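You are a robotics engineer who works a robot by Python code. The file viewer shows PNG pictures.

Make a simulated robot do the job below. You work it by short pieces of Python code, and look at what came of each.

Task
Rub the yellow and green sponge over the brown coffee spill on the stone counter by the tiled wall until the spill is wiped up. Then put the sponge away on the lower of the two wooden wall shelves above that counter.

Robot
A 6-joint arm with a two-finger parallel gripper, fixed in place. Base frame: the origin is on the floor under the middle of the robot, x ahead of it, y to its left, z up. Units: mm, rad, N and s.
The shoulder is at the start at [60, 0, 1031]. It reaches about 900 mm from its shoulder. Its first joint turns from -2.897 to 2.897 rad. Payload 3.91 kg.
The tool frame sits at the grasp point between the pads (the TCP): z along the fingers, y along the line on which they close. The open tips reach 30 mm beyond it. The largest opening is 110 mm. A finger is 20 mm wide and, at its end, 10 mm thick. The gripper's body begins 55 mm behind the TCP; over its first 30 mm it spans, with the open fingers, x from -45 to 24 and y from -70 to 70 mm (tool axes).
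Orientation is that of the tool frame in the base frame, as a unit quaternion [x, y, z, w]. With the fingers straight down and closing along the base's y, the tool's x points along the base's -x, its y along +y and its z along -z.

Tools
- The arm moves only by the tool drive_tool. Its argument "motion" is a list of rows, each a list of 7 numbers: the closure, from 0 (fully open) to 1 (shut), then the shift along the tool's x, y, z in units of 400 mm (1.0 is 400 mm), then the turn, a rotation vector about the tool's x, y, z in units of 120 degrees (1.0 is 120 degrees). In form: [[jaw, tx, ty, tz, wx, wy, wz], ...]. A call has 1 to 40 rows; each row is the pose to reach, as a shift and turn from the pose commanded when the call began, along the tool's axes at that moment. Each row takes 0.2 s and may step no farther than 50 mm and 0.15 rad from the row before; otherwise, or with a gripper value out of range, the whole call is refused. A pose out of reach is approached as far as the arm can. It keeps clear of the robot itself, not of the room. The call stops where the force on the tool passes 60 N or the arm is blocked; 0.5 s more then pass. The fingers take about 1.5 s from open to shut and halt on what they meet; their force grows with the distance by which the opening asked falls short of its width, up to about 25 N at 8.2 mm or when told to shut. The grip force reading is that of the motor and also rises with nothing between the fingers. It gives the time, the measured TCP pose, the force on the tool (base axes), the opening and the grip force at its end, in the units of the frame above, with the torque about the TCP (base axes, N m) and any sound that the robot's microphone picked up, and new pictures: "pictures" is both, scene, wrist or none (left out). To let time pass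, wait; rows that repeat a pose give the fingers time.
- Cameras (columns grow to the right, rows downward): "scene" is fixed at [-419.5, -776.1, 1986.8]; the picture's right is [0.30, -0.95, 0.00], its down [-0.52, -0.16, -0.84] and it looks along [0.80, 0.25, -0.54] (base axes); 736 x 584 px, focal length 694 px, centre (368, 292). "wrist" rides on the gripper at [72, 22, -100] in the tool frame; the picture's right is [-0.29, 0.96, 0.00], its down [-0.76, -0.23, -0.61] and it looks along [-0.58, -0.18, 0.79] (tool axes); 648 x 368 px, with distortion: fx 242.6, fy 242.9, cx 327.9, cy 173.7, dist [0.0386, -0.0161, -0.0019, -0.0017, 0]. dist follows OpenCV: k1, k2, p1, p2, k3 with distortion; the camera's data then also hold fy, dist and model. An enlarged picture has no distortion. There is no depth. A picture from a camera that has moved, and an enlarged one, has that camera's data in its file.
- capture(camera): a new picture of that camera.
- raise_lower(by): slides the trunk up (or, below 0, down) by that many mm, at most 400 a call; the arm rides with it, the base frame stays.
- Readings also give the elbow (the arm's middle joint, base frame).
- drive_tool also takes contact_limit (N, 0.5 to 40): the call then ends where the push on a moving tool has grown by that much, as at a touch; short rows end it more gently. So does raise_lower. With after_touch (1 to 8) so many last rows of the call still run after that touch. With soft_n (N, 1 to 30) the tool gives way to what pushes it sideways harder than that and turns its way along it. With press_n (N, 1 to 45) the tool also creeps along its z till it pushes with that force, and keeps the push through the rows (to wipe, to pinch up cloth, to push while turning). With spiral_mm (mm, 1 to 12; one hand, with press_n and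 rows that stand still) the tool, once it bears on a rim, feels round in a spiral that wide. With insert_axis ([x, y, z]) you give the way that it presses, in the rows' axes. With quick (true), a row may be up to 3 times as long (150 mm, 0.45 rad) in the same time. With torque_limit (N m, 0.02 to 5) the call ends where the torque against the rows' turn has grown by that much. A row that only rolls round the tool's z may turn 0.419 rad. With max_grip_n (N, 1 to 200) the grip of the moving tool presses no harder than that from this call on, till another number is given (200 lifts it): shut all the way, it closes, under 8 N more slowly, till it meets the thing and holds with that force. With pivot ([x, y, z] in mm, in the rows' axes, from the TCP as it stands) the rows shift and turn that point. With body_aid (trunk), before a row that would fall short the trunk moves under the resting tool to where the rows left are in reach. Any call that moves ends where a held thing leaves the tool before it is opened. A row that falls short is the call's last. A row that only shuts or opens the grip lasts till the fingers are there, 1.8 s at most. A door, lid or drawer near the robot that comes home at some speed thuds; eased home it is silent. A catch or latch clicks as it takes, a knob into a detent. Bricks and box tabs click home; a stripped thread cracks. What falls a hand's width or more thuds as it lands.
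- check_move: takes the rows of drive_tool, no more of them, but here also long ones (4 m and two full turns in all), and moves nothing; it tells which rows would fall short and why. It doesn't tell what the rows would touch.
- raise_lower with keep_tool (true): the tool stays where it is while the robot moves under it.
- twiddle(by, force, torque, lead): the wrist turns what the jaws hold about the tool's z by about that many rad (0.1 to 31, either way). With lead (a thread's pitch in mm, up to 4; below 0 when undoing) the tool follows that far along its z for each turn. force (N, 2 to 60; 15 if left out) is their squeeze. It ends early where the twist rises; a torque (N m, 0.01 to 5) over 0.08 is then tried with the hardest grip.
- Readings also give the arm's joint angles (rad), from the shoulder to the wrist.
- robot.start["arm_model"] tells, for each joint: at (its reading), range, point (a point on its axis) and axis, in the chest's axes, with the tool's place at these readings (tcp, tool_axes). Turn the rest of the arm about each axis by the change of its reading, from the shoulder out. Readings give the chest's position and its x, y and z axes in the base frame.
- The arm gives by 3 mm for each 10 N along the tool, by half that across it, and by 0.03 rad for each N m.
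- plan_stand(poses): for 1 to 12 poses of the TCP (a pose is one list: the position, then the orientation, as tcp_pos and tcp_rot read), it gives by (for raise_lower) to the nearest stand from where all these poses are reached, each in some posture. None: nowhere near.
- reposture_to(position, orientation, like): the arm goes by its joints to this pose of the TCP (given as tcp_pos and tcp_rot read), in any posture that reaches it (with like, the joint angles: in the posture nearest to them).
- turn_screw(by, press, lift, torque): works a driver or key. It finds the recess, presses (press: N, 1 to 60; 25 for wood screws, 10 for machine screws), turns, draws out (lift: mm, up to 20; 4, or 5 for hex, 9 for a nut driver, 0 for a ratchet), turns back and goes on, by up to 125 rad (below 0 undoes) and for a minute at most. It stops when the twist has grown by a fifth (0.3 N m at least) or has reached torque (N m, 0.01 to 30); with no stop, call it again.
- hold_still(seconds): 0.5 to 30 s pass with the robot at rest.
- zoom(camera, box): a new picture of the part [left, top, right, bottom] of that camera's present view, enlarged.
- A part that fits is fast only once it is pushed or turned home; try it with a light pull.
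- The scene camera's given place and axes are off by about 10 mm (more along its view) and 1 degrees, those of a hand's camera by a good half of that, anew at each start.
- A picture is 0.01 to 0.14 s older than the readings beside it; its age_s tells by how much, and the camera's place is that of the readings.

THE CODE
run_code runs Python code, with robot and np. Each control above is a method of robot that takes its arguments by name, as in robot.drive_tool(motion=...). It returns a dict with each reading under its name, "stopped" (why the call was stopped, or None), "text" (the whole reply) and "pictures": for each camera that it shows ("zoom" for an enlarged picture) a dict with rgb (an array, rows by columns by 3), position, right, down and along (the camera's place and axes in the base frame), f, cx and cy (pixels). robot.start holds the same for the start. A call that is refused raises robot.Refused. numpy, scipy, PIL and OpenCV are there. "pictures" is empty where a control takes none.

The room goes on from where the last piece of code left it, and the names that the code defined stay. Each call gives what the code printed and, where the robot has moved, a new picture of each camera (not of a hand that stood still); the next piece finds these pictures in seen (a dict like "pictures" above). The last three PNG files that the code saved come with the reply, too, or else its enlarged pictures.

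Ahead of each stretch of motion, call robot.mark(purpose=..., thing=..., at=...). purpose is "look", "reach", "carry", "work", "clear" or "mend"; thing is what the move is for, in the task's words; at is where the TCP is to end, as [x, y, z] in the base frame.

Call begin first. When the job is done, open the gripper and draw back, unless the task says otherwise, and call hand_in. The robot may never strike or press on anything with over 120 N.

Request:
begin()

```text
The code runs in /workdir/runs/start0.
time: 0.0
tcp_pos: [330.6, -1.2, 1234.3]
tcp_rot: [0.0, 1.0, 0.0, 0.0]
contact_force: [0.4, 0.4, 0.2]
wrist_torque: [0.0, -0.03, 0.0]
finger_gap: 109.8
gripper_force: 0.1
joint angles: [0.003, -0.091, 0.0, 1.429, 0.0, 1.803, -0.003]
elbow: [-3.6, -0.1, 1386.5]
trunk travel left (down, up): [-471.0, 119.0]
chest position: [-0.3, 0.8, 1029.9]
chest axes: [[1.0, 0.0, 0.0], [0.0, 1.0, -0.0004], [0.0, 0.0004, 1.0]]
at 0 s; pictures: scene, wrist
```

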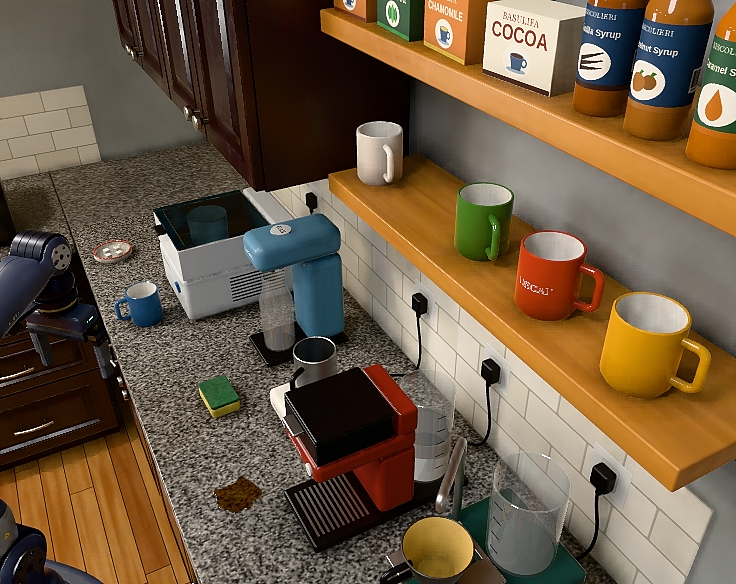

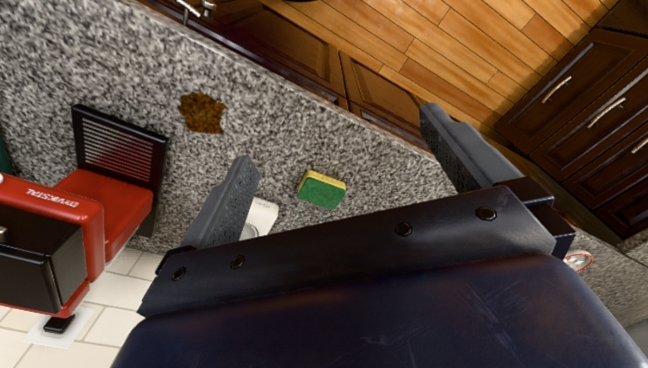

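```python
import numpy as np, json
from PIL import Image
s=robot.start
for k,v in s.items():
    if k!='pictures': print(k, v)
for c,p in s['pictures'].items():
    print(c,{k:v for k,v in p.items() if k!='rgb'})
z1=robot.zoom(camera='scene',box=[150,340,330,540])
z2=robot.zoom(camera='wrist',box=[160,70,380,230])
z3=robot.zoom(camera='scene',box=[310,100,610,340])
for z in (z1,z2,z3):
    print({k:(v if k!='rgb' else v.shape) for k,v in z['pictures']['zoom'].items()})
```

```text
stopped None
text time: 0.0
tcp_pos: [330.6, -1.2, 1234.3]
tcp_rot: [0.0, 1.0, 0.0, 0.0]
contact_force: [0.4, 0.4, 0.2]
wrist_torque: [0.0, -0.03, 0.0]
finger_gap: 109.8
gripper_force: 0.1
joint angles: [0.003, -0.091, 0.0, 1.429, 0.0, 1.803, -0.003]
elbow: [-3.6, -0.1, 1386.5]
trunk travel left (down, up): [-471.0, 119.0]
chest position: [-0.3, 0.8, 1029.9]
chest axes: [[1.0, 0.0, 0.0], [0.0, 1.0, -0.0004], [0.0, 0.0004, 1.0]]
time 0.0
tcp_pos [330.6, -1.2, 1234.3]
tcp_rot [0.0, 1.0, 0.0, 0.0]
contact_force [0.4, 0.4, 0.2]
wrist_torque [0.0, -0.03, 0.0]
finger_gap 109.8
gripper_force 0.1
joint angles [0.003, -0.091, 0.0, 1.429, 0.0, 1.803, -0.003]
elbow [-3.6, -0.1, 1386.5]
trunk travel left (down, up) [-471.0, 119.0]
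chest position [-0.3, 0.8, 1029.9]
chest axes [[1.0, 0.0, 0.0], [0.0, 1.0, -0.0004], [0.0, 0.0004, 1.0]]
arm_model {'at': [0.00279, -0.09093, 0.0, 1.4296, 0.0, 1.80293, -0.00279], 'range': [[-2.86234, 2.86234], [-1.46608, 2.05949], [0.0, 0.0], [0.03491, 2.6529], [-2.86234, 2.86234], [-2.00713, 2.00713], [-3.00197, 3.00197]], 'point': [[60.0, -0.4, -165.5], [60.0, -0.4, 0.2], [50.1, -0.5, 108.9], [-3.0, -0.4, 359.9], [108.6, -0.7, 355.5], [330.9, -1.4, 408.0], [330.9, -1.3, 338.0]], 'axis': [[0.0, 0.0004, -1.0], [0.0028, 1.0, 0.0004], [0.0, 0.0, 0.0], [0.0028, 1.0, 0.0004], [0.9732, -0.0028, 0.23], [0.0028, 1.0, 0.0004], [-0.0001, 0.0004, -1.0]], 'slides': [False, False, False, False, False, False, False], 'tcp': [330.9, -1.3, 203.0], 'tool_axes': [[-1.0, 0.0, 0.0001], [0.0, 1.0, 0.0004], [-0.0001, 0.0004, -1.0]]}
scene {'position': array([-419.5, -776.1, 1986.8]), 'right': array([ 0.2974, -0.9548,  0.    ]), 'down': array([-0.5159, -0.1607, -0.8414]), 'along': array([ 0.8034,  0.2502, -0.5404]), 'f': 693.5, 'cx': 368.0, 'cy': 292.0, 'age_s': 0.098}
wrist {'position': array([ 259.5,   21.8, 1331.5]), 'right': array([ 0.2899,  0.9571, -0.0011]), 'down': array([ 0.7605, -0.2297,  0.6072]), 'along': array([ 0.5809, -0.1769, -0.7945]), 'f': 242.6, 'cx': 327.9, 'cy': 173.7, 'fy': 242.9, 'dist': array([ 0.0386, -0.0161, -0.0019, -0.0017,  0.    ]), 'model': 'radial', 'age_s': 0.029}
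{'position': array([-419.5, -776.1, 1986.8]), 'right': array([ 0.2974, -0.9548,  0.    ]), 'down': array([-0.5159, -0.1607, -0.8414]), 'along': array([ 0.8034,  0.2502, -0.5404]), 'f': 2025.0, 'cx': 741.8, 'cy': -140.2, 'age_s': 0.098, 'rgb': (584, 736, 3)}
{'position': array([ 259.5,   21.8, 1331.5]), 'right': array([ 0.2899,  0.9571, -0.0011]), 'down': array([ 0.7605, -0.2297,  0.6072]), 'along': array([ 0.5809, -0.1769, -0.7945]), 'f': 568.7, 'cx': 456.2, 'cy': 240.4, 'age_s': 0.029, 'rgb': (372, 648, 3)}
{'position': array([-419.5, -776.1, 1986.8]), 'right': array([ 0.2974, -0.9548,  0.    ]), 'down': array([-0.5159, -0.1607, -0.8414]), 'along': array([ 0.8034,  0.2502, -0.5404]), 'f': 1687.5, 'cx': 144.1, 'cy': 467.2, 'age_s': 0.098, 'rgb': (584, 736, 3)}
at 0 s; pictures: 002_zoom.png, 003_zoom.png, 004_zoom.png
```

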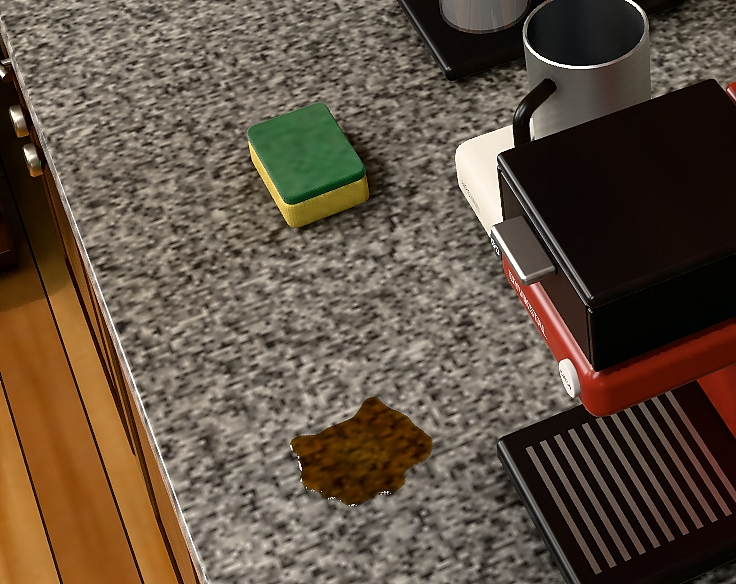

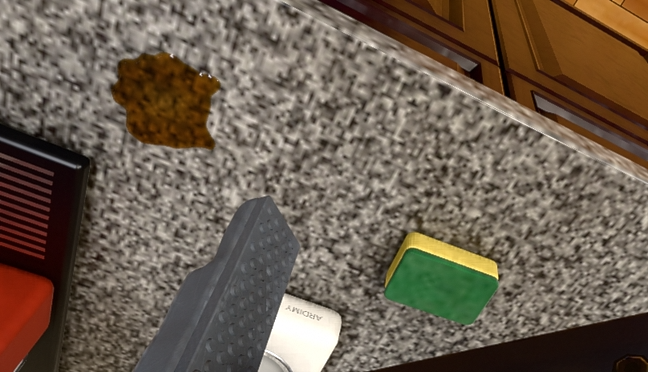

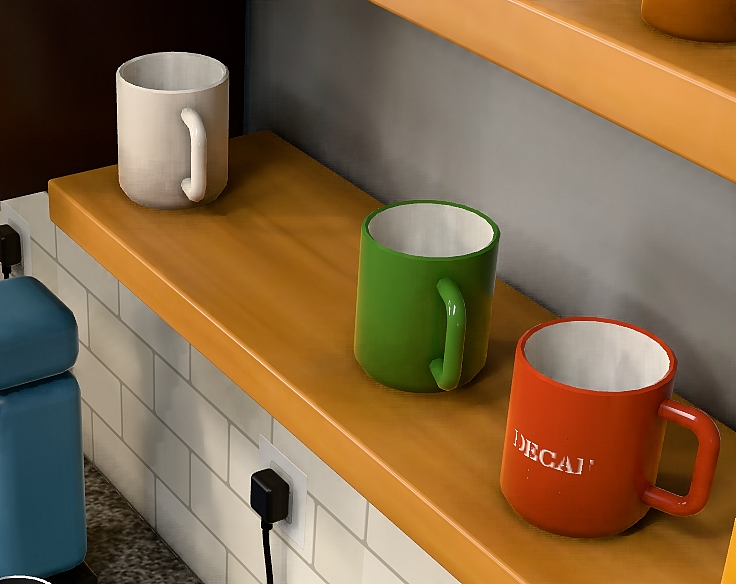

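```python
import cv2
from scipy.spatial.transform import Rotation as Rot, Slerp
def ray(p,u,v):
    fx=p['f']; fy=p.get('fy',fx)
    if 'dist' in p and p['dist'] is not None:
        K=np.array([[fx,0,p['cx']],[0,fy,p['cy']],[0,0,1.]])
        x,y=cv2.undistortPoints(np.array([[[u,v]]],float),K,np.array(p['dist'],float))[0,0]
    else:
        x=(u-p['cx'])/fx; y=(v-p['cy'])/fy
    d=np.array(p['along'])+x*np.array(p['right'])+y*np.array(p['down'])
    return np.array(p['position'],float), d/np.linalg.norm(d)
def onz(p,u,v,z):
    o,d=ray(p,u,v); return o+d*(z-o[2])/d[2]
def tri(*rs):
    A=np.zeros((3,3));b=np.zeros(3)
    for o,d in rs:
        M=np.eye(3)-np.outer(d,d);A+=M;b+=M@o
    x=np.linalg.solve(A,b)
    return x,[round(float(np.linalg.norm(np.cross(x-o,d))),1) for o,d in rs]
def proj(p,X):
    X=np.atleast_2d(X)-np.array(p['position'])
    c=np.stack([X@p['right'],X@p['down'],X@p['along']],1)
    fx=p['f']; fy=p.get('fy',fx)
    K=np.array([[fx,0,p['cx']],[0,fy,p['cy']],[0,0,1.]])
    d=np.array(p['dist'],float) if 'dist' in p else np.zeros(5)
    return cv2.projectPoints(c,np.zeros(3),np.zeros(3),K,d)[0][:,0]
np.set_printoptions(precision=3,suppress=True)
A=z1['pictures']['zoom'];B=z2['pictures']['zoom']
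pairs={'top far-left':((247,128),(499,281)),'top far-right':((323,100),(471,326)),'top near-right':((368,172),(382,294)),'top near-left':((288,200),(410,246)),'bot near-left':((293,228),(412,231)),
'spill tip':((373,397),(213,148)),'spill tip2':((292,440),(221,83)),'tray corner':((498,440),(90,157))}
for k,(a,b) in pairs.items():
    print(k,*tri(ray(A,*a),ray(B,*b)))
z4=robot.zoom(camera='scene',box=[170,355,270,435])
z5=robot.zoom(camera='wrist',box=[270,155,378,220])
z6=robot.zoom(camera='scene',box=[0,200,180,400])
```

```text
top far-left [616.175 -43.789 946.55 ] [15.2, 15.2]
top far-right [667.506 -84.452 944.222] [14.8, 14.8]
top near-right [ 602.169 -154.556  943.044] [14.5, 14.5]
top near-left [ 555.103 -110.274  943.767] [14.8, 14.8]
bot near-left [ 556.143 -110.822  917.07 ] [13.1, 13.1]
spill tip [ 425.728 -240.494  916.064] [11.1, 11.1]
spill tip2 [ 376.986 -204.128  915.951] [10.0, 10.0]
tray corner [ 405.043 -340.572  923.59 ] [15.4, 15.4]
at 0 s; pictures: 005_zoom.png, 006_zoom.png, 007_zoom.png
```

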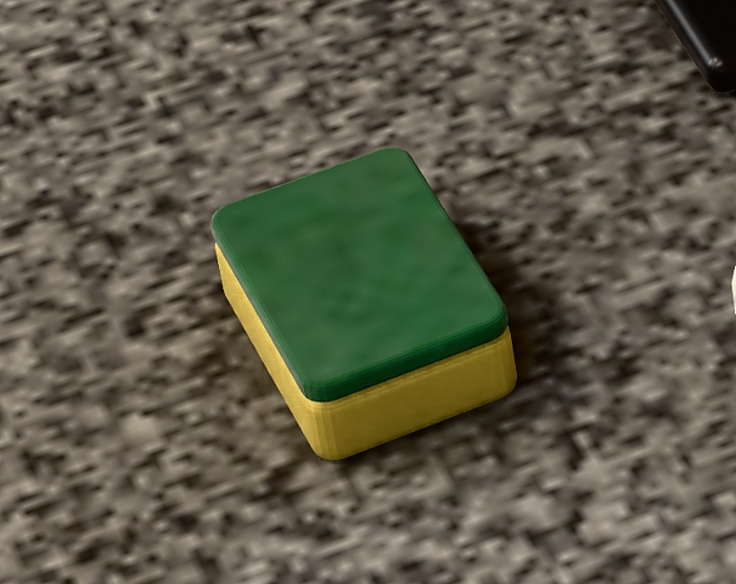

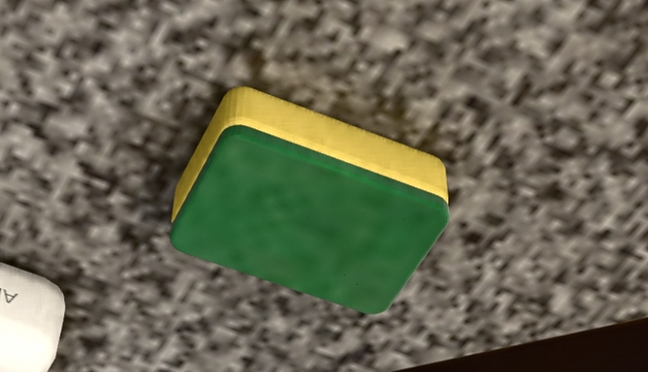

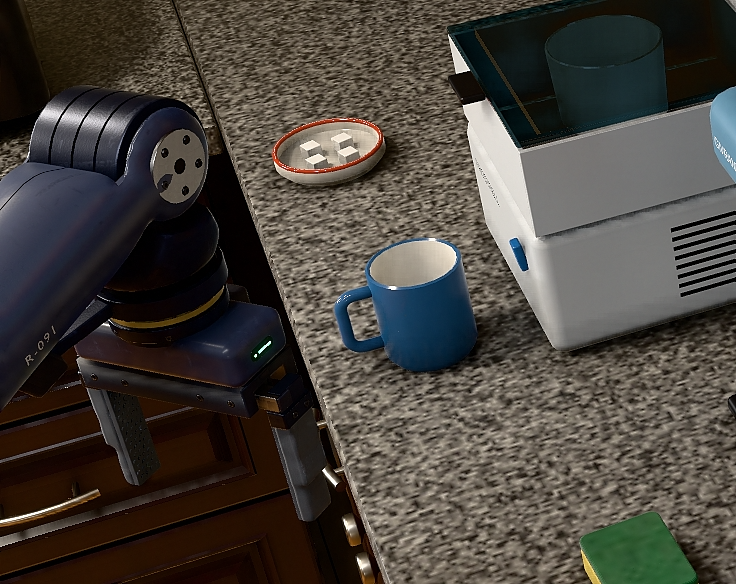

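```python
C=z6['pictures']['zoom']
tcp=np.array(s['tcp_pos'])
for sy in (1,-1):
    pts=[tcp+[dx,sy*dy,-30] for dx in (-10,10) for dy in (55,65)]
    print(sy,proj(C,pts), proj(s['pictures']['wrist'],pts))
z7=robot.zoom(camera='scene',box=[10,290,135,390])
print({k:(v if k!='rgb' else v.shape) for k,v in z7['pictures']['zoom'].items()})
for sy in (1,-1):
    pts=[tcp+[dx,sy*dy,-30] for dx in (-10,10) for dy in (55,65)]
    print(sy,proj(z7['pictures']['zoom'],pts))
Image.fromarray(s['pictures']['wrist']['rgb']).resize((1296,736),Image.LANCZOS).save('w0.png')
Image.fromarray(s['pictures']['scene']['rgb']).resize((1472,1168),Image.LANCZOS).save('s0.png')
Image.fromarray(z7['pictures']['zoom']['rgb']).save('z7.png')
```

```text
1 [[128.659 505.32 ]
 [114.837 502.187]
 [150.609 485.422]
 [136.922 482.369]] [[418.348 102.319]
 [437.912  96.787]
 [420.731 134.361]
 [438.676 129.765]]
-1 [[284.513 540.651]
 [299.038 543.943]
 [304.898 519.833]
 [319.272 523.039]] [[235.542 152.72 ]
 [221.053 156.609]
 [251.108 177.206]
 [237.542 180.583]]
{'position': array([-419.5, -776.1, 1986.8]), 'right': array([ 0.297, -0.955,  0.   ]), 'down': array([-0.516, -0.161, -0.841]), 'along': array([ 0.803,  0.25 , -0.54 ]), 'f': 4049.9, 'cx': 2093.7, 'cy': 11.7, 'age_s': 0.098, 'rgb': (584, 736, 3)}
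1 [[201.865 485.129]
 [174.221 478.863]
 [245.764 445.333]
 [218.39  439.227]]
-1 [[513.565 555.788]
 [542.614 562.373]
 [554.334 514.154]
 [583.081 520.566]]
at 0 s; pictures: w0.png, s0.png, z7.png
```

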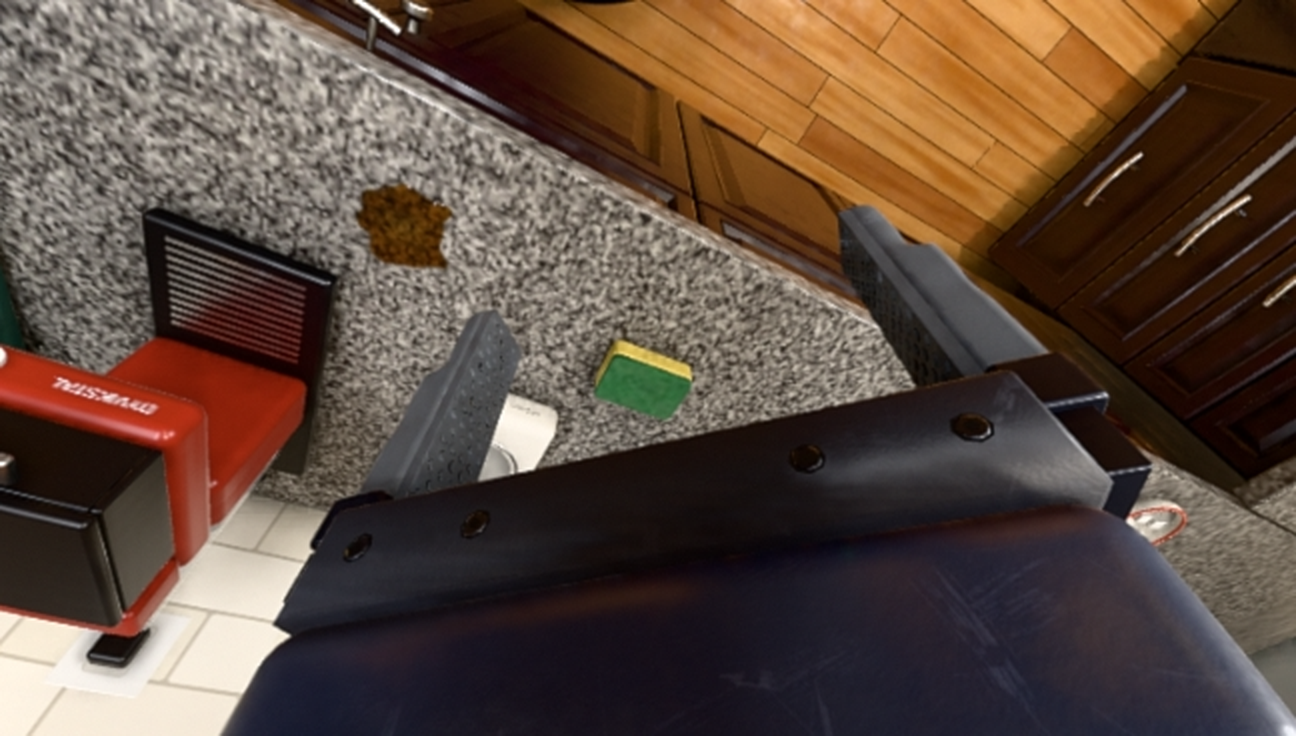

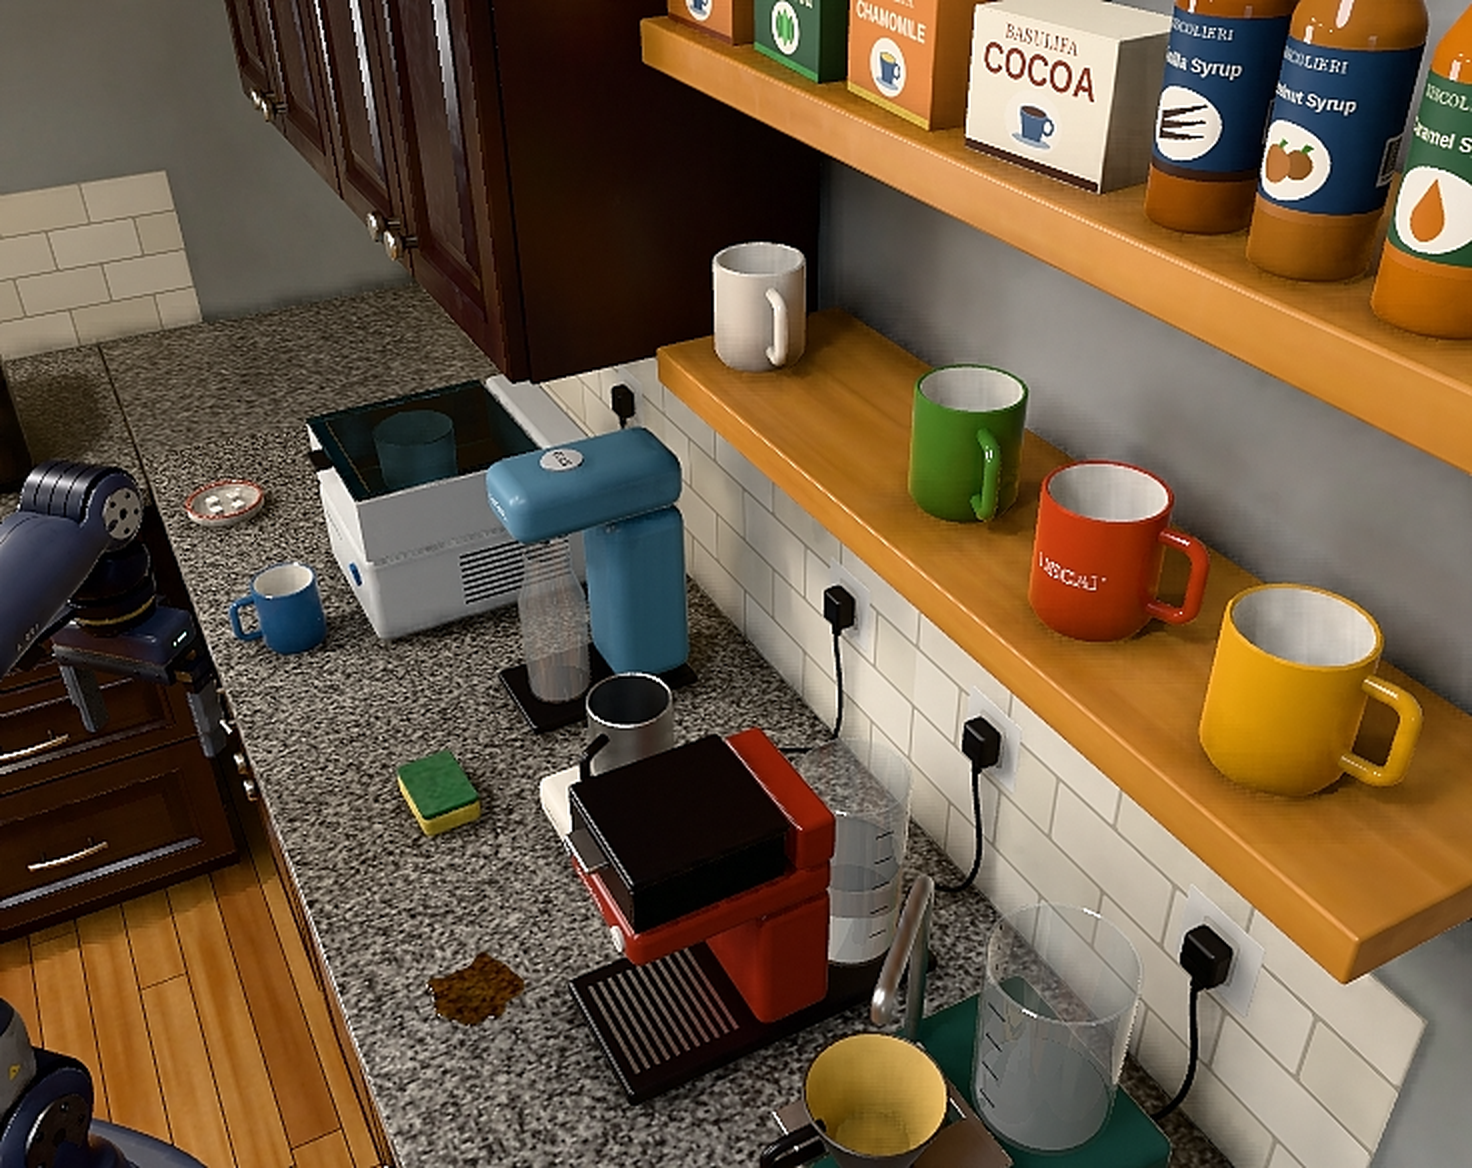

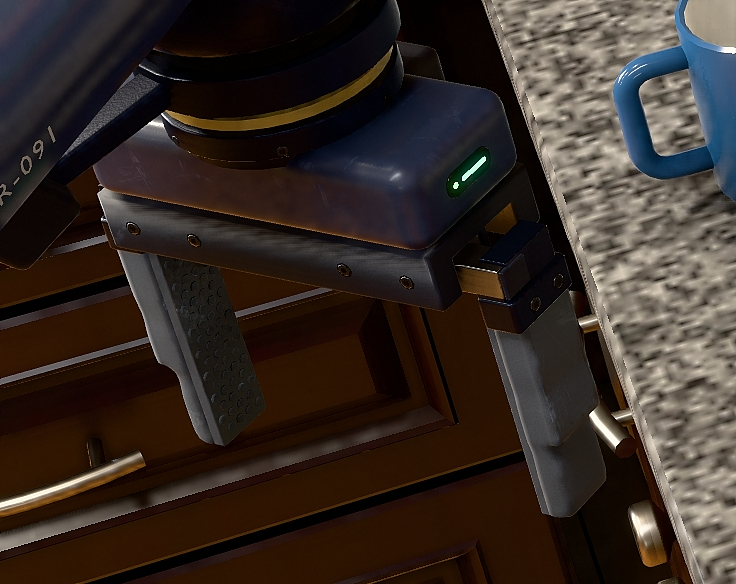

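```python
def Z(cam,box):
    p=robot.zoom(camera=cam,box=box)['pictures']['zoom']
    print(cam,box,p['f'],p['cx'],p['cy'],p['rgb'].shape)
    return p
zwl=Z('wrist',[190,135,310,205])
zwr=Z('wrist',[385,85,505,155])
zs_end=Z('scene',[610,390,736,560])
```

```text
wrist [190, 135, 310, 205] 1292.4 733.9 205.4 (372, 648, 3)
wrist [385, 85, 505, 155] 1295.6 -294.7 469.1 (372, 648, 3)
scene [610, 390, 736, 560] 2382.3 -528.2 -336.7 (584, 736, 3)
at 0 s; pictures: 009_zoom.png, 010_zoom.png, 011_zoom.png
```

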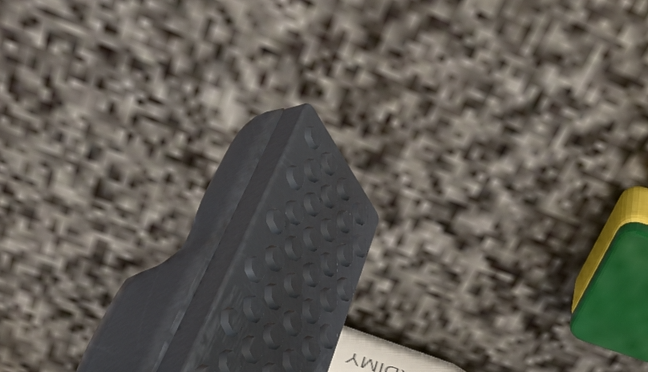

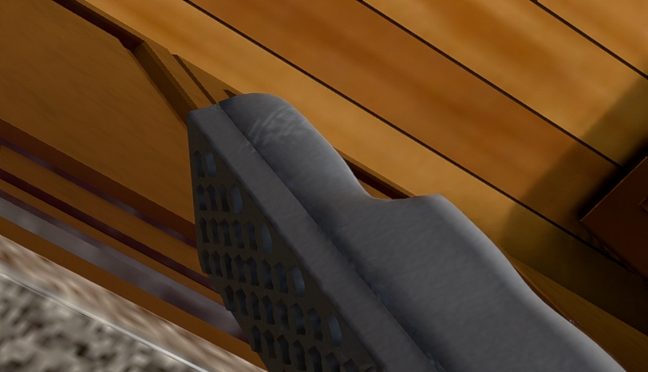

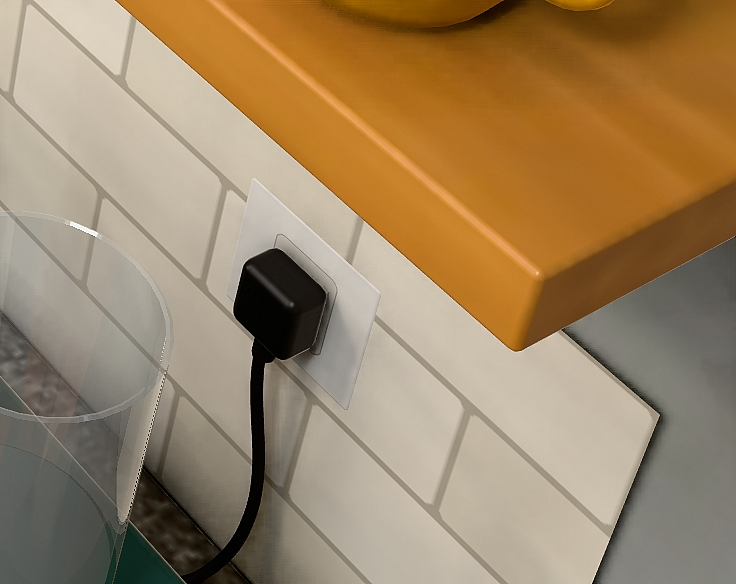

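```python
zs_far=Z('scene',[315,110,455,220])
zs_up=Z('scene',[305,0,445,110])
zs_wall=Z('scene',[320,270,470,400])
```

```text
scene [315, 110, 455, 220] 3645.7 278.6 959.7 (584, 736, 3)
scene [305, 0, 445, 110] 3645.7 331.2 1535.1 (584, 736, 3)
scene [320, 270, 470, 400] 3115.3 246.7 98.8 (584, 736, 3)
at 0 s; pictures: 012_zoom.png, 013_zoom.png, 014_zoom.png
```

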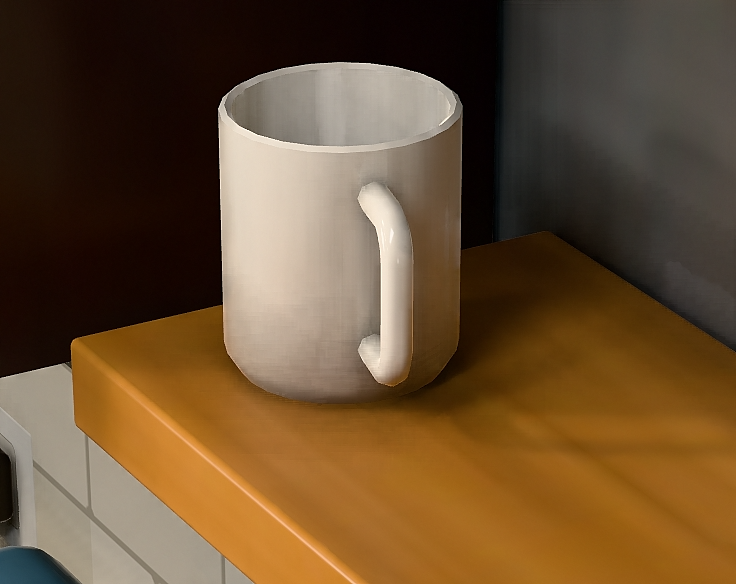

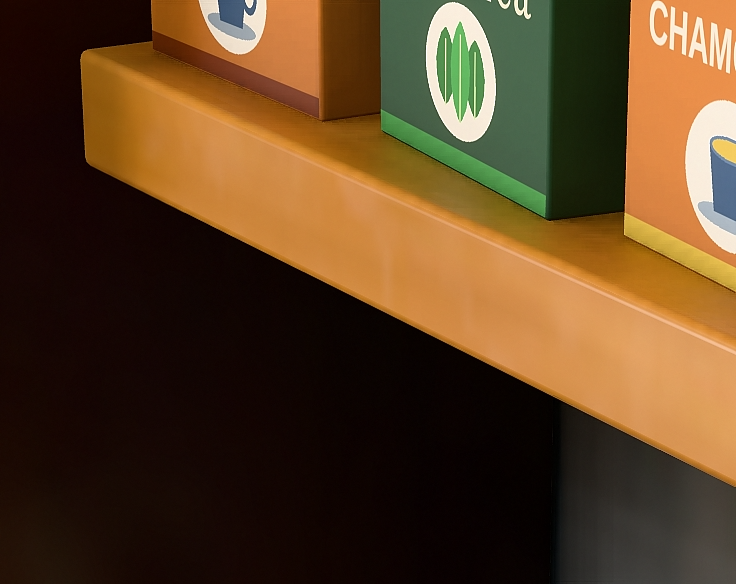

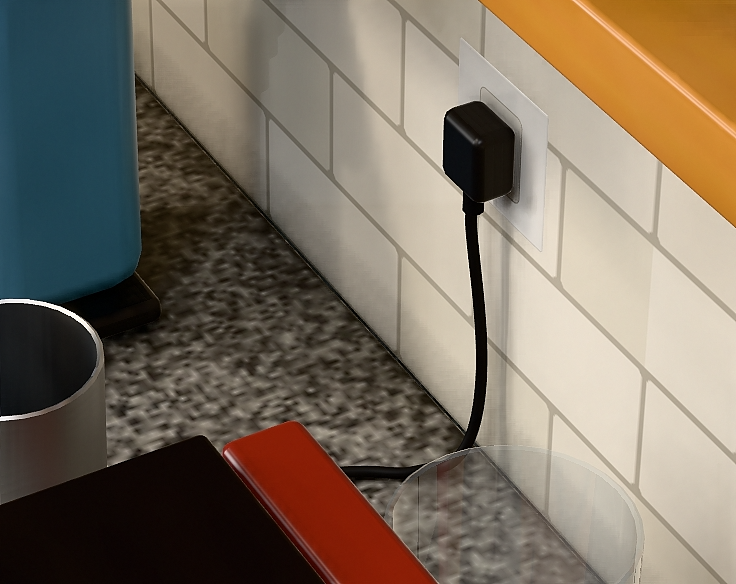

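```python
from scipy.optimize import least_squares
def Rof(r): return Rot.from_quat(r['tcp_rot']).as_matrix()
def orth(p):
    M=np.stack([p['right'],p['down'],p['along']],1); U,_,Vt=np.linalg.svd(M); return U@Vt
def corr(p,x,Rt=None):
    # x: 6 params (dpos, drot) ; for wrist in tool axes
    q=dict(p); M=orth(p)
    dp=x[:3]; dr=x[3:6]
    if Rt is not None: dp=Rt@dp; dr=Rt@dr
    M=Rot.from_rotvec(dr).as_matrix()@M
    q['position']=np.array(p['position'])+dp; q['right'],q['down'],q['along']=M.T
    return q
R0=Rof(s)
S0=s['pictures']['scene'];W0=s['pictures']['wrist']
Z7=z7['pictures']['zoom'];Z4=z4['pictures']['zoom'];Z5=z5['pictures']['zoom'];Z3=z3['pictures']['zoom']
# obs: (pic, Rt or None, uv, sigma px, point name)
obs=[]; known={}; 
known['f+-']=tcp+[-10,55,-30];known['f++']=tcp+[10,55,-30];known['f--']=tcp+[-10,-55,-30];known['f-+']=tcp+[10,-55,-30]
obs+=[(Z7,None,(222,447),4,'f+-'),(Z7,None,(265,408),4,'f++'),(Z7,None,(541,513),4,'f--')]
obs+=[(zwl,R0,(307,101),8,'f--'),(zwl,R0,(380,219),8,'f-+'),(zwr,R0,(187,111),8,'f+-'),(zwr,R0,(201,270),8,'f++')]
obs+=[(Z4,None,(205,207),5,'sFL'),(Z4,None,(404,142),5,'sFR'),(Z4,None,(513,311),5,'sNR'),(Z4,None,(309,390),5,'sNL'),(Z4,None,(323,467),5,'sNLb')]
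obs+=[(Z5,R0,(454,215),4,'sFL'),(Z5,R0,(383,320),4,'sFR'),(Z5,R0,(165,247),4,'sNR'),(Z5,R0,(227,132),4,'sNL'),(Z5,R0,(234,82),4,'sNLb')]
obs+=[(A,None,(373,397),3,'sp1'),(B,R0,(213,148),2,'sp1'),(A,None,(292,440),3,'sp2'),(B,R0,(221,83),2,'sp2'),(A,None,(498,440),3,'tray'),(B,R0,(90,157),2,'tray')]
obs+=[(S0,None,(316,543.5),1.5,'tray2'),(W0,R0,(72.5,104.5),1.5,'tray2')]
# line obs: points lying on lines in room frame; (pic,Rt,uv,sigma,kind)
lines=[]
for uv in [(137,78),(268,217),(397,357)]: lines.append((zs_wall,None,uv,2,'foot'))
for uv in [(160,480),(240,570),(10,322)]: lines.append((zs_end,None,uv,2,'foot'))
for uv in [(78,343),(352,582)]: lines.append((zs_far,None,uv,3,'shelf_front'))
for uv in [(213,0),(540,275)]: lines.append((zs_end,None,uv,3,'shelf_front'))
for uv in [(548,231),(735,351)]: lines.append((zs_far,None,uv,2,'shelf_back'))
for uv in [(500,279),(555,314)]: lines.append((Z3,None,uv,2,'shelf_back'))
for uv in [(76,427),(254,583)]: lines.append((zs_far,None,uv,2,'shelf_frontb'))
for uv in [(116,0),(512,349)]: lines.append((zs_end,None,uv,2,'shelf_frontb'))
for uv in [(88,165),(735,487)]: lines.append((zs_up,None,uv,2,'up_frontb'))
for uv in [(735,235)]: lines.append((S0,None,uv,1,'up_frontb'))
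for uv in [(50,170),(122,357),(205,578)]: lines.append((A,None,uv,3,'edge'))
for uv in [(300,6),(450,80),(640,178)]: lines.append((B,R0,uv,3,'edge'))
onplane={'sp1':0,'sp2':0,'sNLb':0}
extra=[]
def solve(verbose=True):
    names=sorted({o[4] for o in obs}-set(known))
    x0=[0]*12+[np.radians(45),915,900,300,1400,200,40,1650]
    for n in names: x0+=list(tri(*[ray(o[0],*o[2]) for o in obs if o[4]==n])[0])
    def unpack(x):
        P=dict(known); 
        for i,n in enumerate(names): P[n]=x[20+3*i:23+3*i]
        return P
    def res(x):
        P=unpack(x); r=[]
        th,zc,nw,ne,zs,dep,thk,zu=x[12:20]
        U=np.array([np.cos(th),np.sin(th),0]);N=np.array([np.sin(th),-np.cos(th),0])
        L={'foot':(nw,zc),'edge':(ne,zc),'shelf_back':(nw+8,zs),'shelf_front':(nw+8-dep+1,zs-1),'shelf_frontb':(nw+8-dep,zs-thk),'up_frontb':(nw+8-dep,zu)}
        cc=lambda p,Rt: corr(p,x[:6]) if Rt is None else corr(p,x[6:12],Rt)
        for p,Rt,uv,sg,n in obs:
            r+=list((proj(cc(p,Rt),P[n])[0]-uv)/sg)
        for p,Rt,uv,sg,k in lines:
            o,d=ray(cc(p,Rt),*uv); X=N*L[k][0]+[0,0,L[k][1]]
            nn=np.cross(X-o,U); nn/=np.linalg.norm(nn); r.append(d@nn*p['f']/sg)
        for n,h in onplane.items(): r.append((P[n][2]-zc-h)/1.0)
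        for f in extra: r+=list(np.atleast_1d(f(x,P)))
        r+=list(x[:3]/8)+list(x[3:6]/0.011)+list(x[6:9]/5)+list(x[9:12]/0.007)
        return np.array(r)
    sol=least_squares(res,np.array(x0,float),x_scale='jac',loss='soft_l1',f_scale=2)
    x=sol.x; cov=np.linalg.pinv(sol.jac.T@sol.jac); sd=np.sqrt(np.diag(cov))
    if verbose:
        print('cost',sol.cost,len(sol.fun)); print('scene',x[:3],np.degrees(x[3:6]));print('wrist',x[6:9],np.degrees(x[9:12]))
        print('th',np.degrees(x[12]),'zc,nw,ne,zs,dep,thk,zu',x[13:20],sd[13:20])
        for i,n in enumerate(names): print(n,x[20+3*i:23+3*i],sd[20+3*i:23+3*i])
        print(np.round(sol.fun,1))
    return x,unpack(x)
X,P=solve()
```

```text
cost 13.519688147236167 92
scene [ 1.288  4.632 -0.336] [ 0.558  1.323 -0.602]
wrist [ 6.782 -1.712 -7.184] [ 0.168 -0.295 -0.004]
th 44.66752582804529 zc,nw,ne,zs,dep,thk,zu [ 914.72   942.301  317.598 1443.733  201.232   33.056 1703.924] [3.785 6.56  2.561 2.159 3.146 1.057 3.087]
sFL [604.833 -44.57  946.91 ] [4.764 2.374 4.735]
sFR [655.449 -87.05  942.383] [5.175 2.453 4.85 ]
sNL [ 541.336 -113.276  946.361] [3.784 2.045 4.129]
sNLb [ 541.913 -112.943  914.755] [3.796 2.155 3.842]
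sNR [ 589.753 -156.349  945.22 ] [4.209 2.211 4.321]
sp1 [ 412.643 -241.867  914.76 ] [3.183 2.445 3.819]
sp2 [ 364.447 -205.365  914.689] [2.825 2.262 3.799]
tray [ 390.362 -341.575  923.214] [3.359 2.89  4.389]
tray2 [ 288.276 -444.701  934.518] [3.582 3.716 4.759]
[ 0.5  0.1  0.4 -0.3 -0.9 -0.2 -0.3 -0.5 -0.3 -0.1  0.3  0.2  0.  -0.
 -0.1  0.5  0.  -0.  -0.1  0.2  0.  -0.   0.2 -0.2  0.1  0.5 -0.  -0.
  0.   0.2 -0.  -0.1  0.  -0.3  0.5 -0.6  0.1 -0.7  0.6 -0.9  0.  -0.8
 -0.6  1.2 -0.   1.2 -0.5  0.7 -0.1  0.9 -0.5  0.4  0.3  0.7 -0.3 -0.7
  1.2 -0.8 -0.2 -0.  -0.1  0.1 -0.1  0.1 -0.1  0.3 -0.1 -0.1  0.1 -0.5
  0.8 -0.9  0.2  0.8  0.7 -0.4 -0.7  0.  -0.   0.   0.2  0.6 -0.   0.9
  2.1 -1.   1.4 -0.3 -1.4  0.4 -0.7 -0. ]
at 0 s; pictures: none, as the robot has not moved
```

```python
def setup():
    global th,U,N,zc,zs
    th=X[12];U=np.array([np.cos(th),np.sin(th),0]);N=np.array([np.sin(th),-np.cos(th),0]);zc=X[13];zs=X[16]
setup()
def room(p): p=np.asarray(p,float); return np.stack([p@U,p@N,p[...,2]],-1)
def base(u,n,z): return u*U+n*N+np.array([0,0,z])
cs=lambda p: corr(p,X[:6])
cw=lambda p,Rt: corr(p,X[6:12],Rt)
for n,p in P.items(): print(n,room(p))
print('shoulder',room([60,0,1031]))
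Sc=cs(S0)
print('shelf far corner',room(onz(cs(zs_far),73,340,zs)),room(onz(cs(zs_far),548,231,zs)),'near',room(onz(cs(zs_end),540,275,zs)))
print('upper far corner',room(onz(cs(zs_up),87,165,X[19])))
for nm,top,wd in [('white',(173,72),(116,230)),('green',(430,229),(360,500)),('red',(597,356),(516,677))]:
    for h in (90,100,110):
        print(nm,h,room(onz(cs(Z3),*top,zs+h)),np.linalg.norm(onz(cs(Z3),wd[0],top[1],zs+h)-onz(cs(Z3),wd[1],top[1],zs+h)))
print('bottom fronts',room(onz(cs(Z3),172,210,zs)),room(onz(cs(Z3),415,392,zs)),room(onz(cs(Z3),578,538,zs)))
# spill outline
def spillmask(p):
    hsv=cv2.cvtColor(cv2.GaussianBlur(p['rgb'],(5,5),0),cv2.COLOR_RGB2HSV)
    return ((hsv[...,1]>150)&(hsv[...,0]>8)&(hsv[...,0]<25)).astype(np.uint8)
m=spillmask(A); m[:380]=0;m[:,:270]=0;m[:,460:]=0
c=max(cv2.findContours(m,cv2.RETR_EXTERNAL,cv2.CHAIN_APPROX_NONE)[0],key=len)[:,0]
sp=np.array([room(onz(cs(A),u,v,zc)) for u,v in c]); print('spill',sp.min(0),sp.max(0),sp.mean(0))
# machine points
Wc=cw(W0,R0)
for nm,a,b in [('black top corner far-front',(285,393),(46,256)),('red head corner far-front low',(286,426),(101,203)),('white scale corner',(271,390),(277,205)),('button',(308.5,469.5),(0,178))]:
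    x,e=tri(ray(Sc,*a),ray(Wc,*b)); print(nm,room(x),e)
def topview(p,z,u0,u1,n0,n1,sc=1.0):
    us=np.arange(u1,u0,-1/sc); ns=np.arange(n1,n0,-1/sc)
    uu,nn=np.meshgrid(us,ns)
    pts=uu.reshape(-1,1)*U+nn.reshape(-1,1)*N+[0,0,z]
    q=proj(p,pts).reshape(*uu.shape,2).astype(np.float32)
    im=cv2.remap(p['rgb'],q[...,0],q[...,1],cv2.INTER_LINEAR)
    for u in range(int(np.ceil(u0/50))*50,u1,50):
        x=int((u1-u)*sc); cv2.line(im,(x,0),(x,im.shape[0]),(0,255,255),1); cv2.putText(im,str(u),(x+2,12),0,0.4,(255,255,0),1)
    for n in range(int(np.ceil(n0/50))*50,n1,50):
        y=int((n1-n)*sc); cv2.line(im,(0,y),(im.shape[1],y),(0,255,255),1); cv2.putText(im,str(n),(2,y-2),0,0.4,(255,255,0),1)
    return im
Image.fromarray(topview(Sc,zc,-200,800,280,960,1.1)).save('t1.png')
Image.fromarray(topview(Sc,zs,-400,800,650,1100,1.0)).save('t2.png')
```

```text
f+- [ 265.831  187.117 1204.3  ]
f++ [ 280.055  201.177 1204.3  ]
f-- [ 188.502  265.348 1204.3  ]
f-+ [ 202.726  279.408 1204.3  ]
sFL [398.823 456.89  946.91 ]
sFR [404.958 522.685 942.383]
sNL [305.365 461.116 946.361]
sNLb [306.009 461.285 914.755]
sNR [309.519 525.787 945.22 ]
sp1 [123.441 462.1   914.76 ]
sp2 [114.824 402.259 914.689]
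tray [ 37.5   517.349 923.214]
tray2 [-107.6    518.926  934.518]
shoulder [  42.672   42.18  1031.   ]
shelf far corner [ 269.759  750.532 1443.733] [ 269.613  950.136 1443.733] near [-558.192  749.125 1443.733]
upper far corner [ 266.399  748.98  1703.924]
white 90 [ 214.939  830.969 1533.733] 84.48956444532054
white 100 [ 191.643  818.24  1543.733] 82.62334565529397
white 110 [ 168.346  805.51  1553.733] 80.7571268652673
green 90 [ -94.855  838.753 1533.733] 84.54468322388196
green 100 [-111.309  825.852 1543.733] 82.67724696160408
green 110 [-127.763  812.95  1553.733] 80.80981069932615
red 90 [-263.46   824.562 1533.733] 84.6920430111137
red 100 [-276.19   811.974 1543.733] 82.82135184267513
red 110 [-288.919  799.386 1553.733] 80.95066067423637
bottom fronts [ 175.155  807.581 1443.733] [-128.219  811.838 1443.733] [-295.545  799.356 1443.733]
spill [ 39.917 396.044 914.72 ] [122.491 482.322 914.72 ] [ 80.606 436.327 914.72 ]
black top corner far-front [  29.546  538.237 1172.918] [1.7, 1.7]
red head corner far-front low [  32.775  533.453 1091.351] [3.2, 3.2]
white scale corner [288.26  586.325 941.407] [13.2, 13.2]
button [ -77.071  531.714 1094.234] [2.7, 2.7]
at 0 s; pictures: t1.png, t2.png
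```

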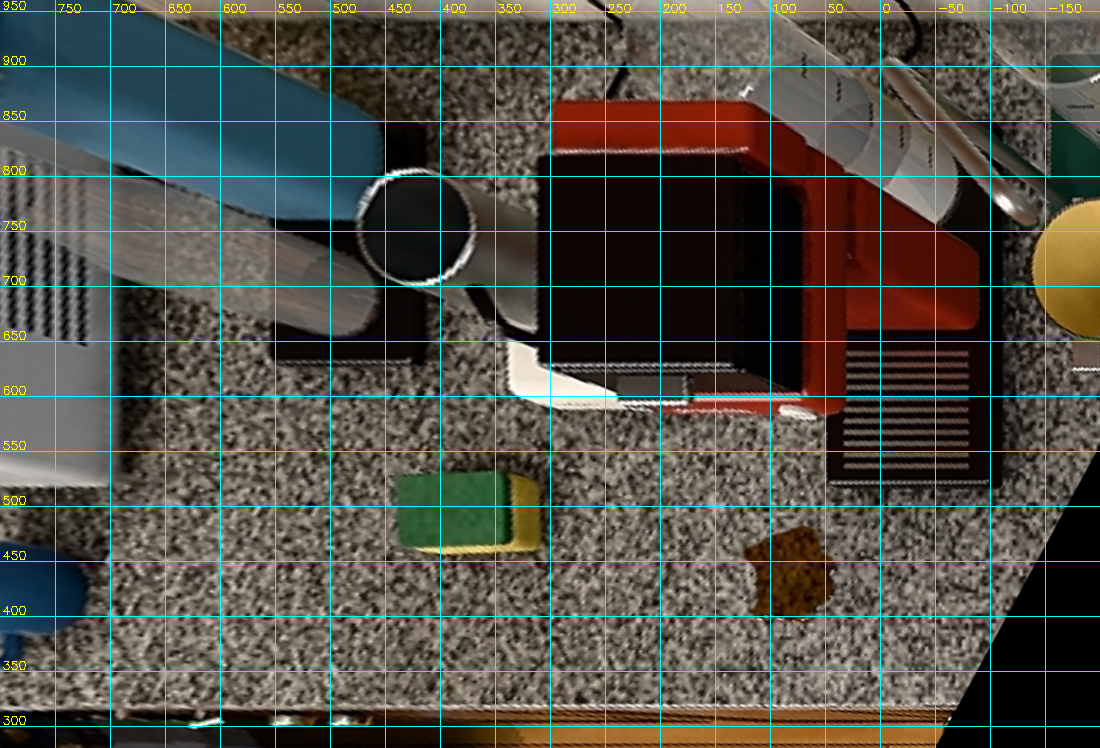

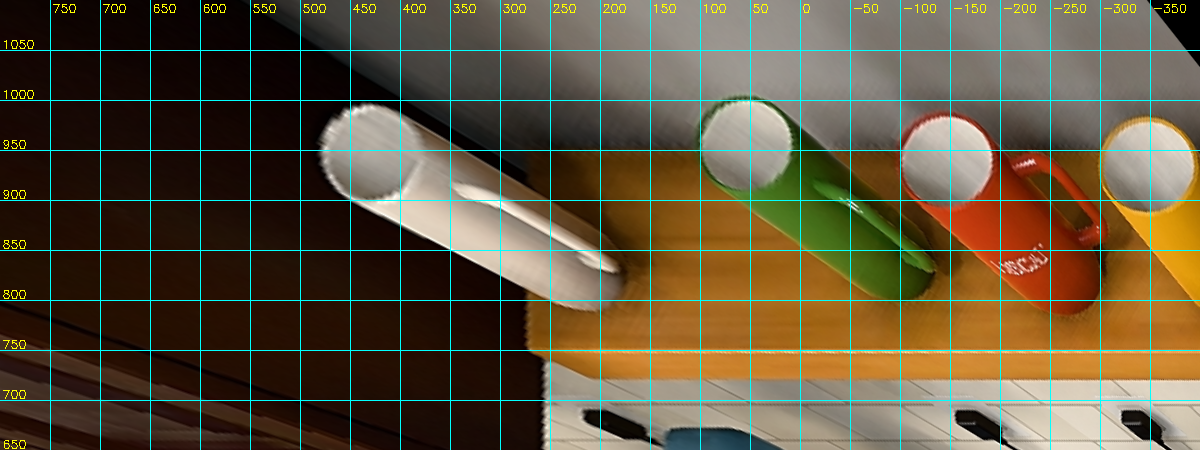

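```python
am=s['arm_model']; q0=np.array(am['at']); rng=np.array(am['range'])
def fk(q,chest):
    R=np.eye(3);t=np.zeros(3);pts=[]
    for i in range(7):
        a=np.array(am['axis'][i]);p=np.array(am['point'][i]); pts.append(R@p+t+chest)
        if np.linalg.norm(a)<.5: continue
        Ri=Rot.from_rotvec(a/np.linalg.norm(a)*(q[i]-q0[i])).as_matrix()
        t=t+R@(p-Ri@p);R=R@Ri
    return R@np.array(am['tcp'])+t+chest, R@np.array(am['tool_axes']).T, np.array(pts)
idx=[0,1,3,4,5,6]
def ik(p,R,chest,qi):
    def f(v):
        q=np.zeros(7);q[idx]=v;a,b,_=fk(q,chest)
        return np.r_[a-p,300*Rot.from_matrix(b@R.T).as_rotvec()]
    sol=least_squares(f,np.array(qi)[idx]); q=np.zeros(7);q[idx]=sol.x
    return q,np.linalg.norm(sol.fun)
def ori(az,al):
    # az: base azimuth (deg) to which the fingers point; al: tilt from straight down; camera on top
    az=np.radians(az);al=np.radians(al);h=np.array([np.cos(az),np.sin(az),0]);up=np.array([0,0,1.])
    z=h*np.sin(al)-up*np.cos(al); x=h*np.cos(al)+up*np.sin(al)
    return np.stack([x,np.cross(z,x),z],1)
def tcp_for(c,az,al,d=-3,h=18):
    R=ori(az,al);hh=np.array([np.cos(np.radians(az)),np.sin(np.radians(az)),0])
    return np.array(c)+d*hh+[0,0,h]-30*R[:,2],R
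ch0=np.array(s['chest position'])
spc=np.mean([P[k] for k in('sFL','sFR','sNL','sNR')],0);spc[2]=zc
for al in (60,63,65,68,70):
    print('alpha',al)
    q=np.array([.5,.5,1.6,-1.5,1.2,1.0,0]);q=np.array([.5,.5,0,1.6,1.5,1.2,1.0])
    poses=[]
    for nm,c,az,dz in [('pick',spc,47.5,0),('wipe',base(81,438,zc),0,0),('wipe',base(81,438,zc),15,0),('shelf',base(40,812,zs),-33,119),('shelf+15',base(40,812,zs+15),-33,119)]:
        p,R=tcp_for(c,az,al)
        if nm=='shelf': q=np.array([.8,.7,0,.5,.2,1.,2.8])
        q,e=ik(p,R,ch0+[0,0,dz],q);print(' ',nm,az,q,round(e,1),room(fk(q,ch0+[0,0,dz])[2][5]))
        poses.append(list(p)+list(Rot.from_matrix(R).as_quat()))
    print(robot.plan_stand(poses=[[float(v) for v in x] for x in poses])['text'])
```

```text
alpha 60
  pick 47.5 [0.566 0.82  0.    1.496 1.27  1.103 0.944] 0.0 [ 148.383  501.832 1050.185]
  wipe 0 [1.2   0.502 0.    2.172 1.638 0.942 0.547] 0.0 [ -65.872  292.807 1050.205]
  wipe 15 [1.239 0.578 0.    2.005 1.329 1.097 0.635] 0.0 [ -98.451  335.769 1050.2  ]
  shelf -33 [ 0.873  1.009  0.    -0.171  0.266  1.268  2.913] 10.1 [  -3.147  601.579 1571.012]
  shelf+15 -33 [ 0.872  0.993  0.    -0.172  0.264  1.269  2.918] 17.8 [  -2.36   595.121 1579.531]
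by: None
alpha 63
  pick 47.5 [0.578 0.841 0.    1.501 1.321 1.136 0.894] 0.0 [ 142.522  502.119 1039.374]
  wipe 0 [1.22  0.538 0.    2.18  1.681 1.    0.476] 0.0 [ -70.044  288.68  1039.396]
  wipe 15 [1.257 0.61  0.    2.008 1.364 1.141 0.581] 0.0 [-103.548  332.863 1039.39 ]
  shelf -33 [ 0.876  1.015  0.    -0.171  0.283  1.229  2.905] 0.8 [  -5.388  603.839 1567.745]
  shelf+15 -33 [ 0.876  0.999  0.    -0.171  0.281  1.23   2.91 ] 8.5 [  -4.517  597.378 1576.382]
by: None
alpha 65
  pick 47.5 [0.585 0.855 0.    1.504 1.353 1.16  0.862] 0.0 [ 138.933  502.295 1032.002]
  wipe 0 [1.232 0.563 0.    2.184 1.705 1.04  0.433] 0.0 [ -72.599  286.153 1032.026]
  wipe 15 [1.268 0.632 0.    2.009 1.385 1.171 0.546] 0.0 [-106.671  331.083 1032.019]
  shelf -33 [0.878 0.892 0.    0.094 0.314 1.06  2.853] 0.0 [  -6.25   601.022 1561.036]
  shelf+15 -33 [ 0.878  1.003  0.    -0.171  0.292  1.204  2.904] 2.4 [  -5.965  599.027 1574.065]
by: None
alpha 68
  pick 47.5 [0.596 0.878 0.    1.506 1.399 1.197 0.818] 0.0 [ 134.035  502.535 1020.721]
  wipe 0 [1.25  0.603 0.    2.189 1.736 1.101 0.372] 0.0 [ -76.086  282.705 1020.747]
  wipe 15 [1.283 0.667 0.    2.009 1.414 1.218 0.498] 0.0 [-110.931  328.654 1020.739]
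  shelf -33 [0.881 0.82  0.    0.264 0.358 0.919 2.801] 0.0 [  -7.296  596.228 1549.749]
  shelf+15 -33 [0.881 0.869 0.    0.126 0.336 1.003 2.838] 0.0 [  -7.297  596.229 1564.752]
by: None
alpha 70
  pick 47.5 [0.602 0.894 0.    1.507 1.428 1.223 0.79 ] 0.0 [ 131.101  502.679 1013.064]
  wipe 0 [1.26  0.632 0.    2.19  1.754 1.143 0.335] 0.0 [ -78.175  280.638 1013.092]
  wipe 15 [1.292 0.691 0.    2.008 1.431 1.249 0.467] 0.0 [-113.484  327.199 1013.083]
  shelf -33 [0.883 0.788 0.    0.346 0.39  0.841 2.766] 0.0 [  -7.923  593.356 1542.089]
  shelf+15 -33 [0.883 0.822 0.    0.237 0.367 0.91  2.802] 0.0 [  -7.924  593.357 1557.091]
by: None
at 0 s; pictures: scene, wrist
```

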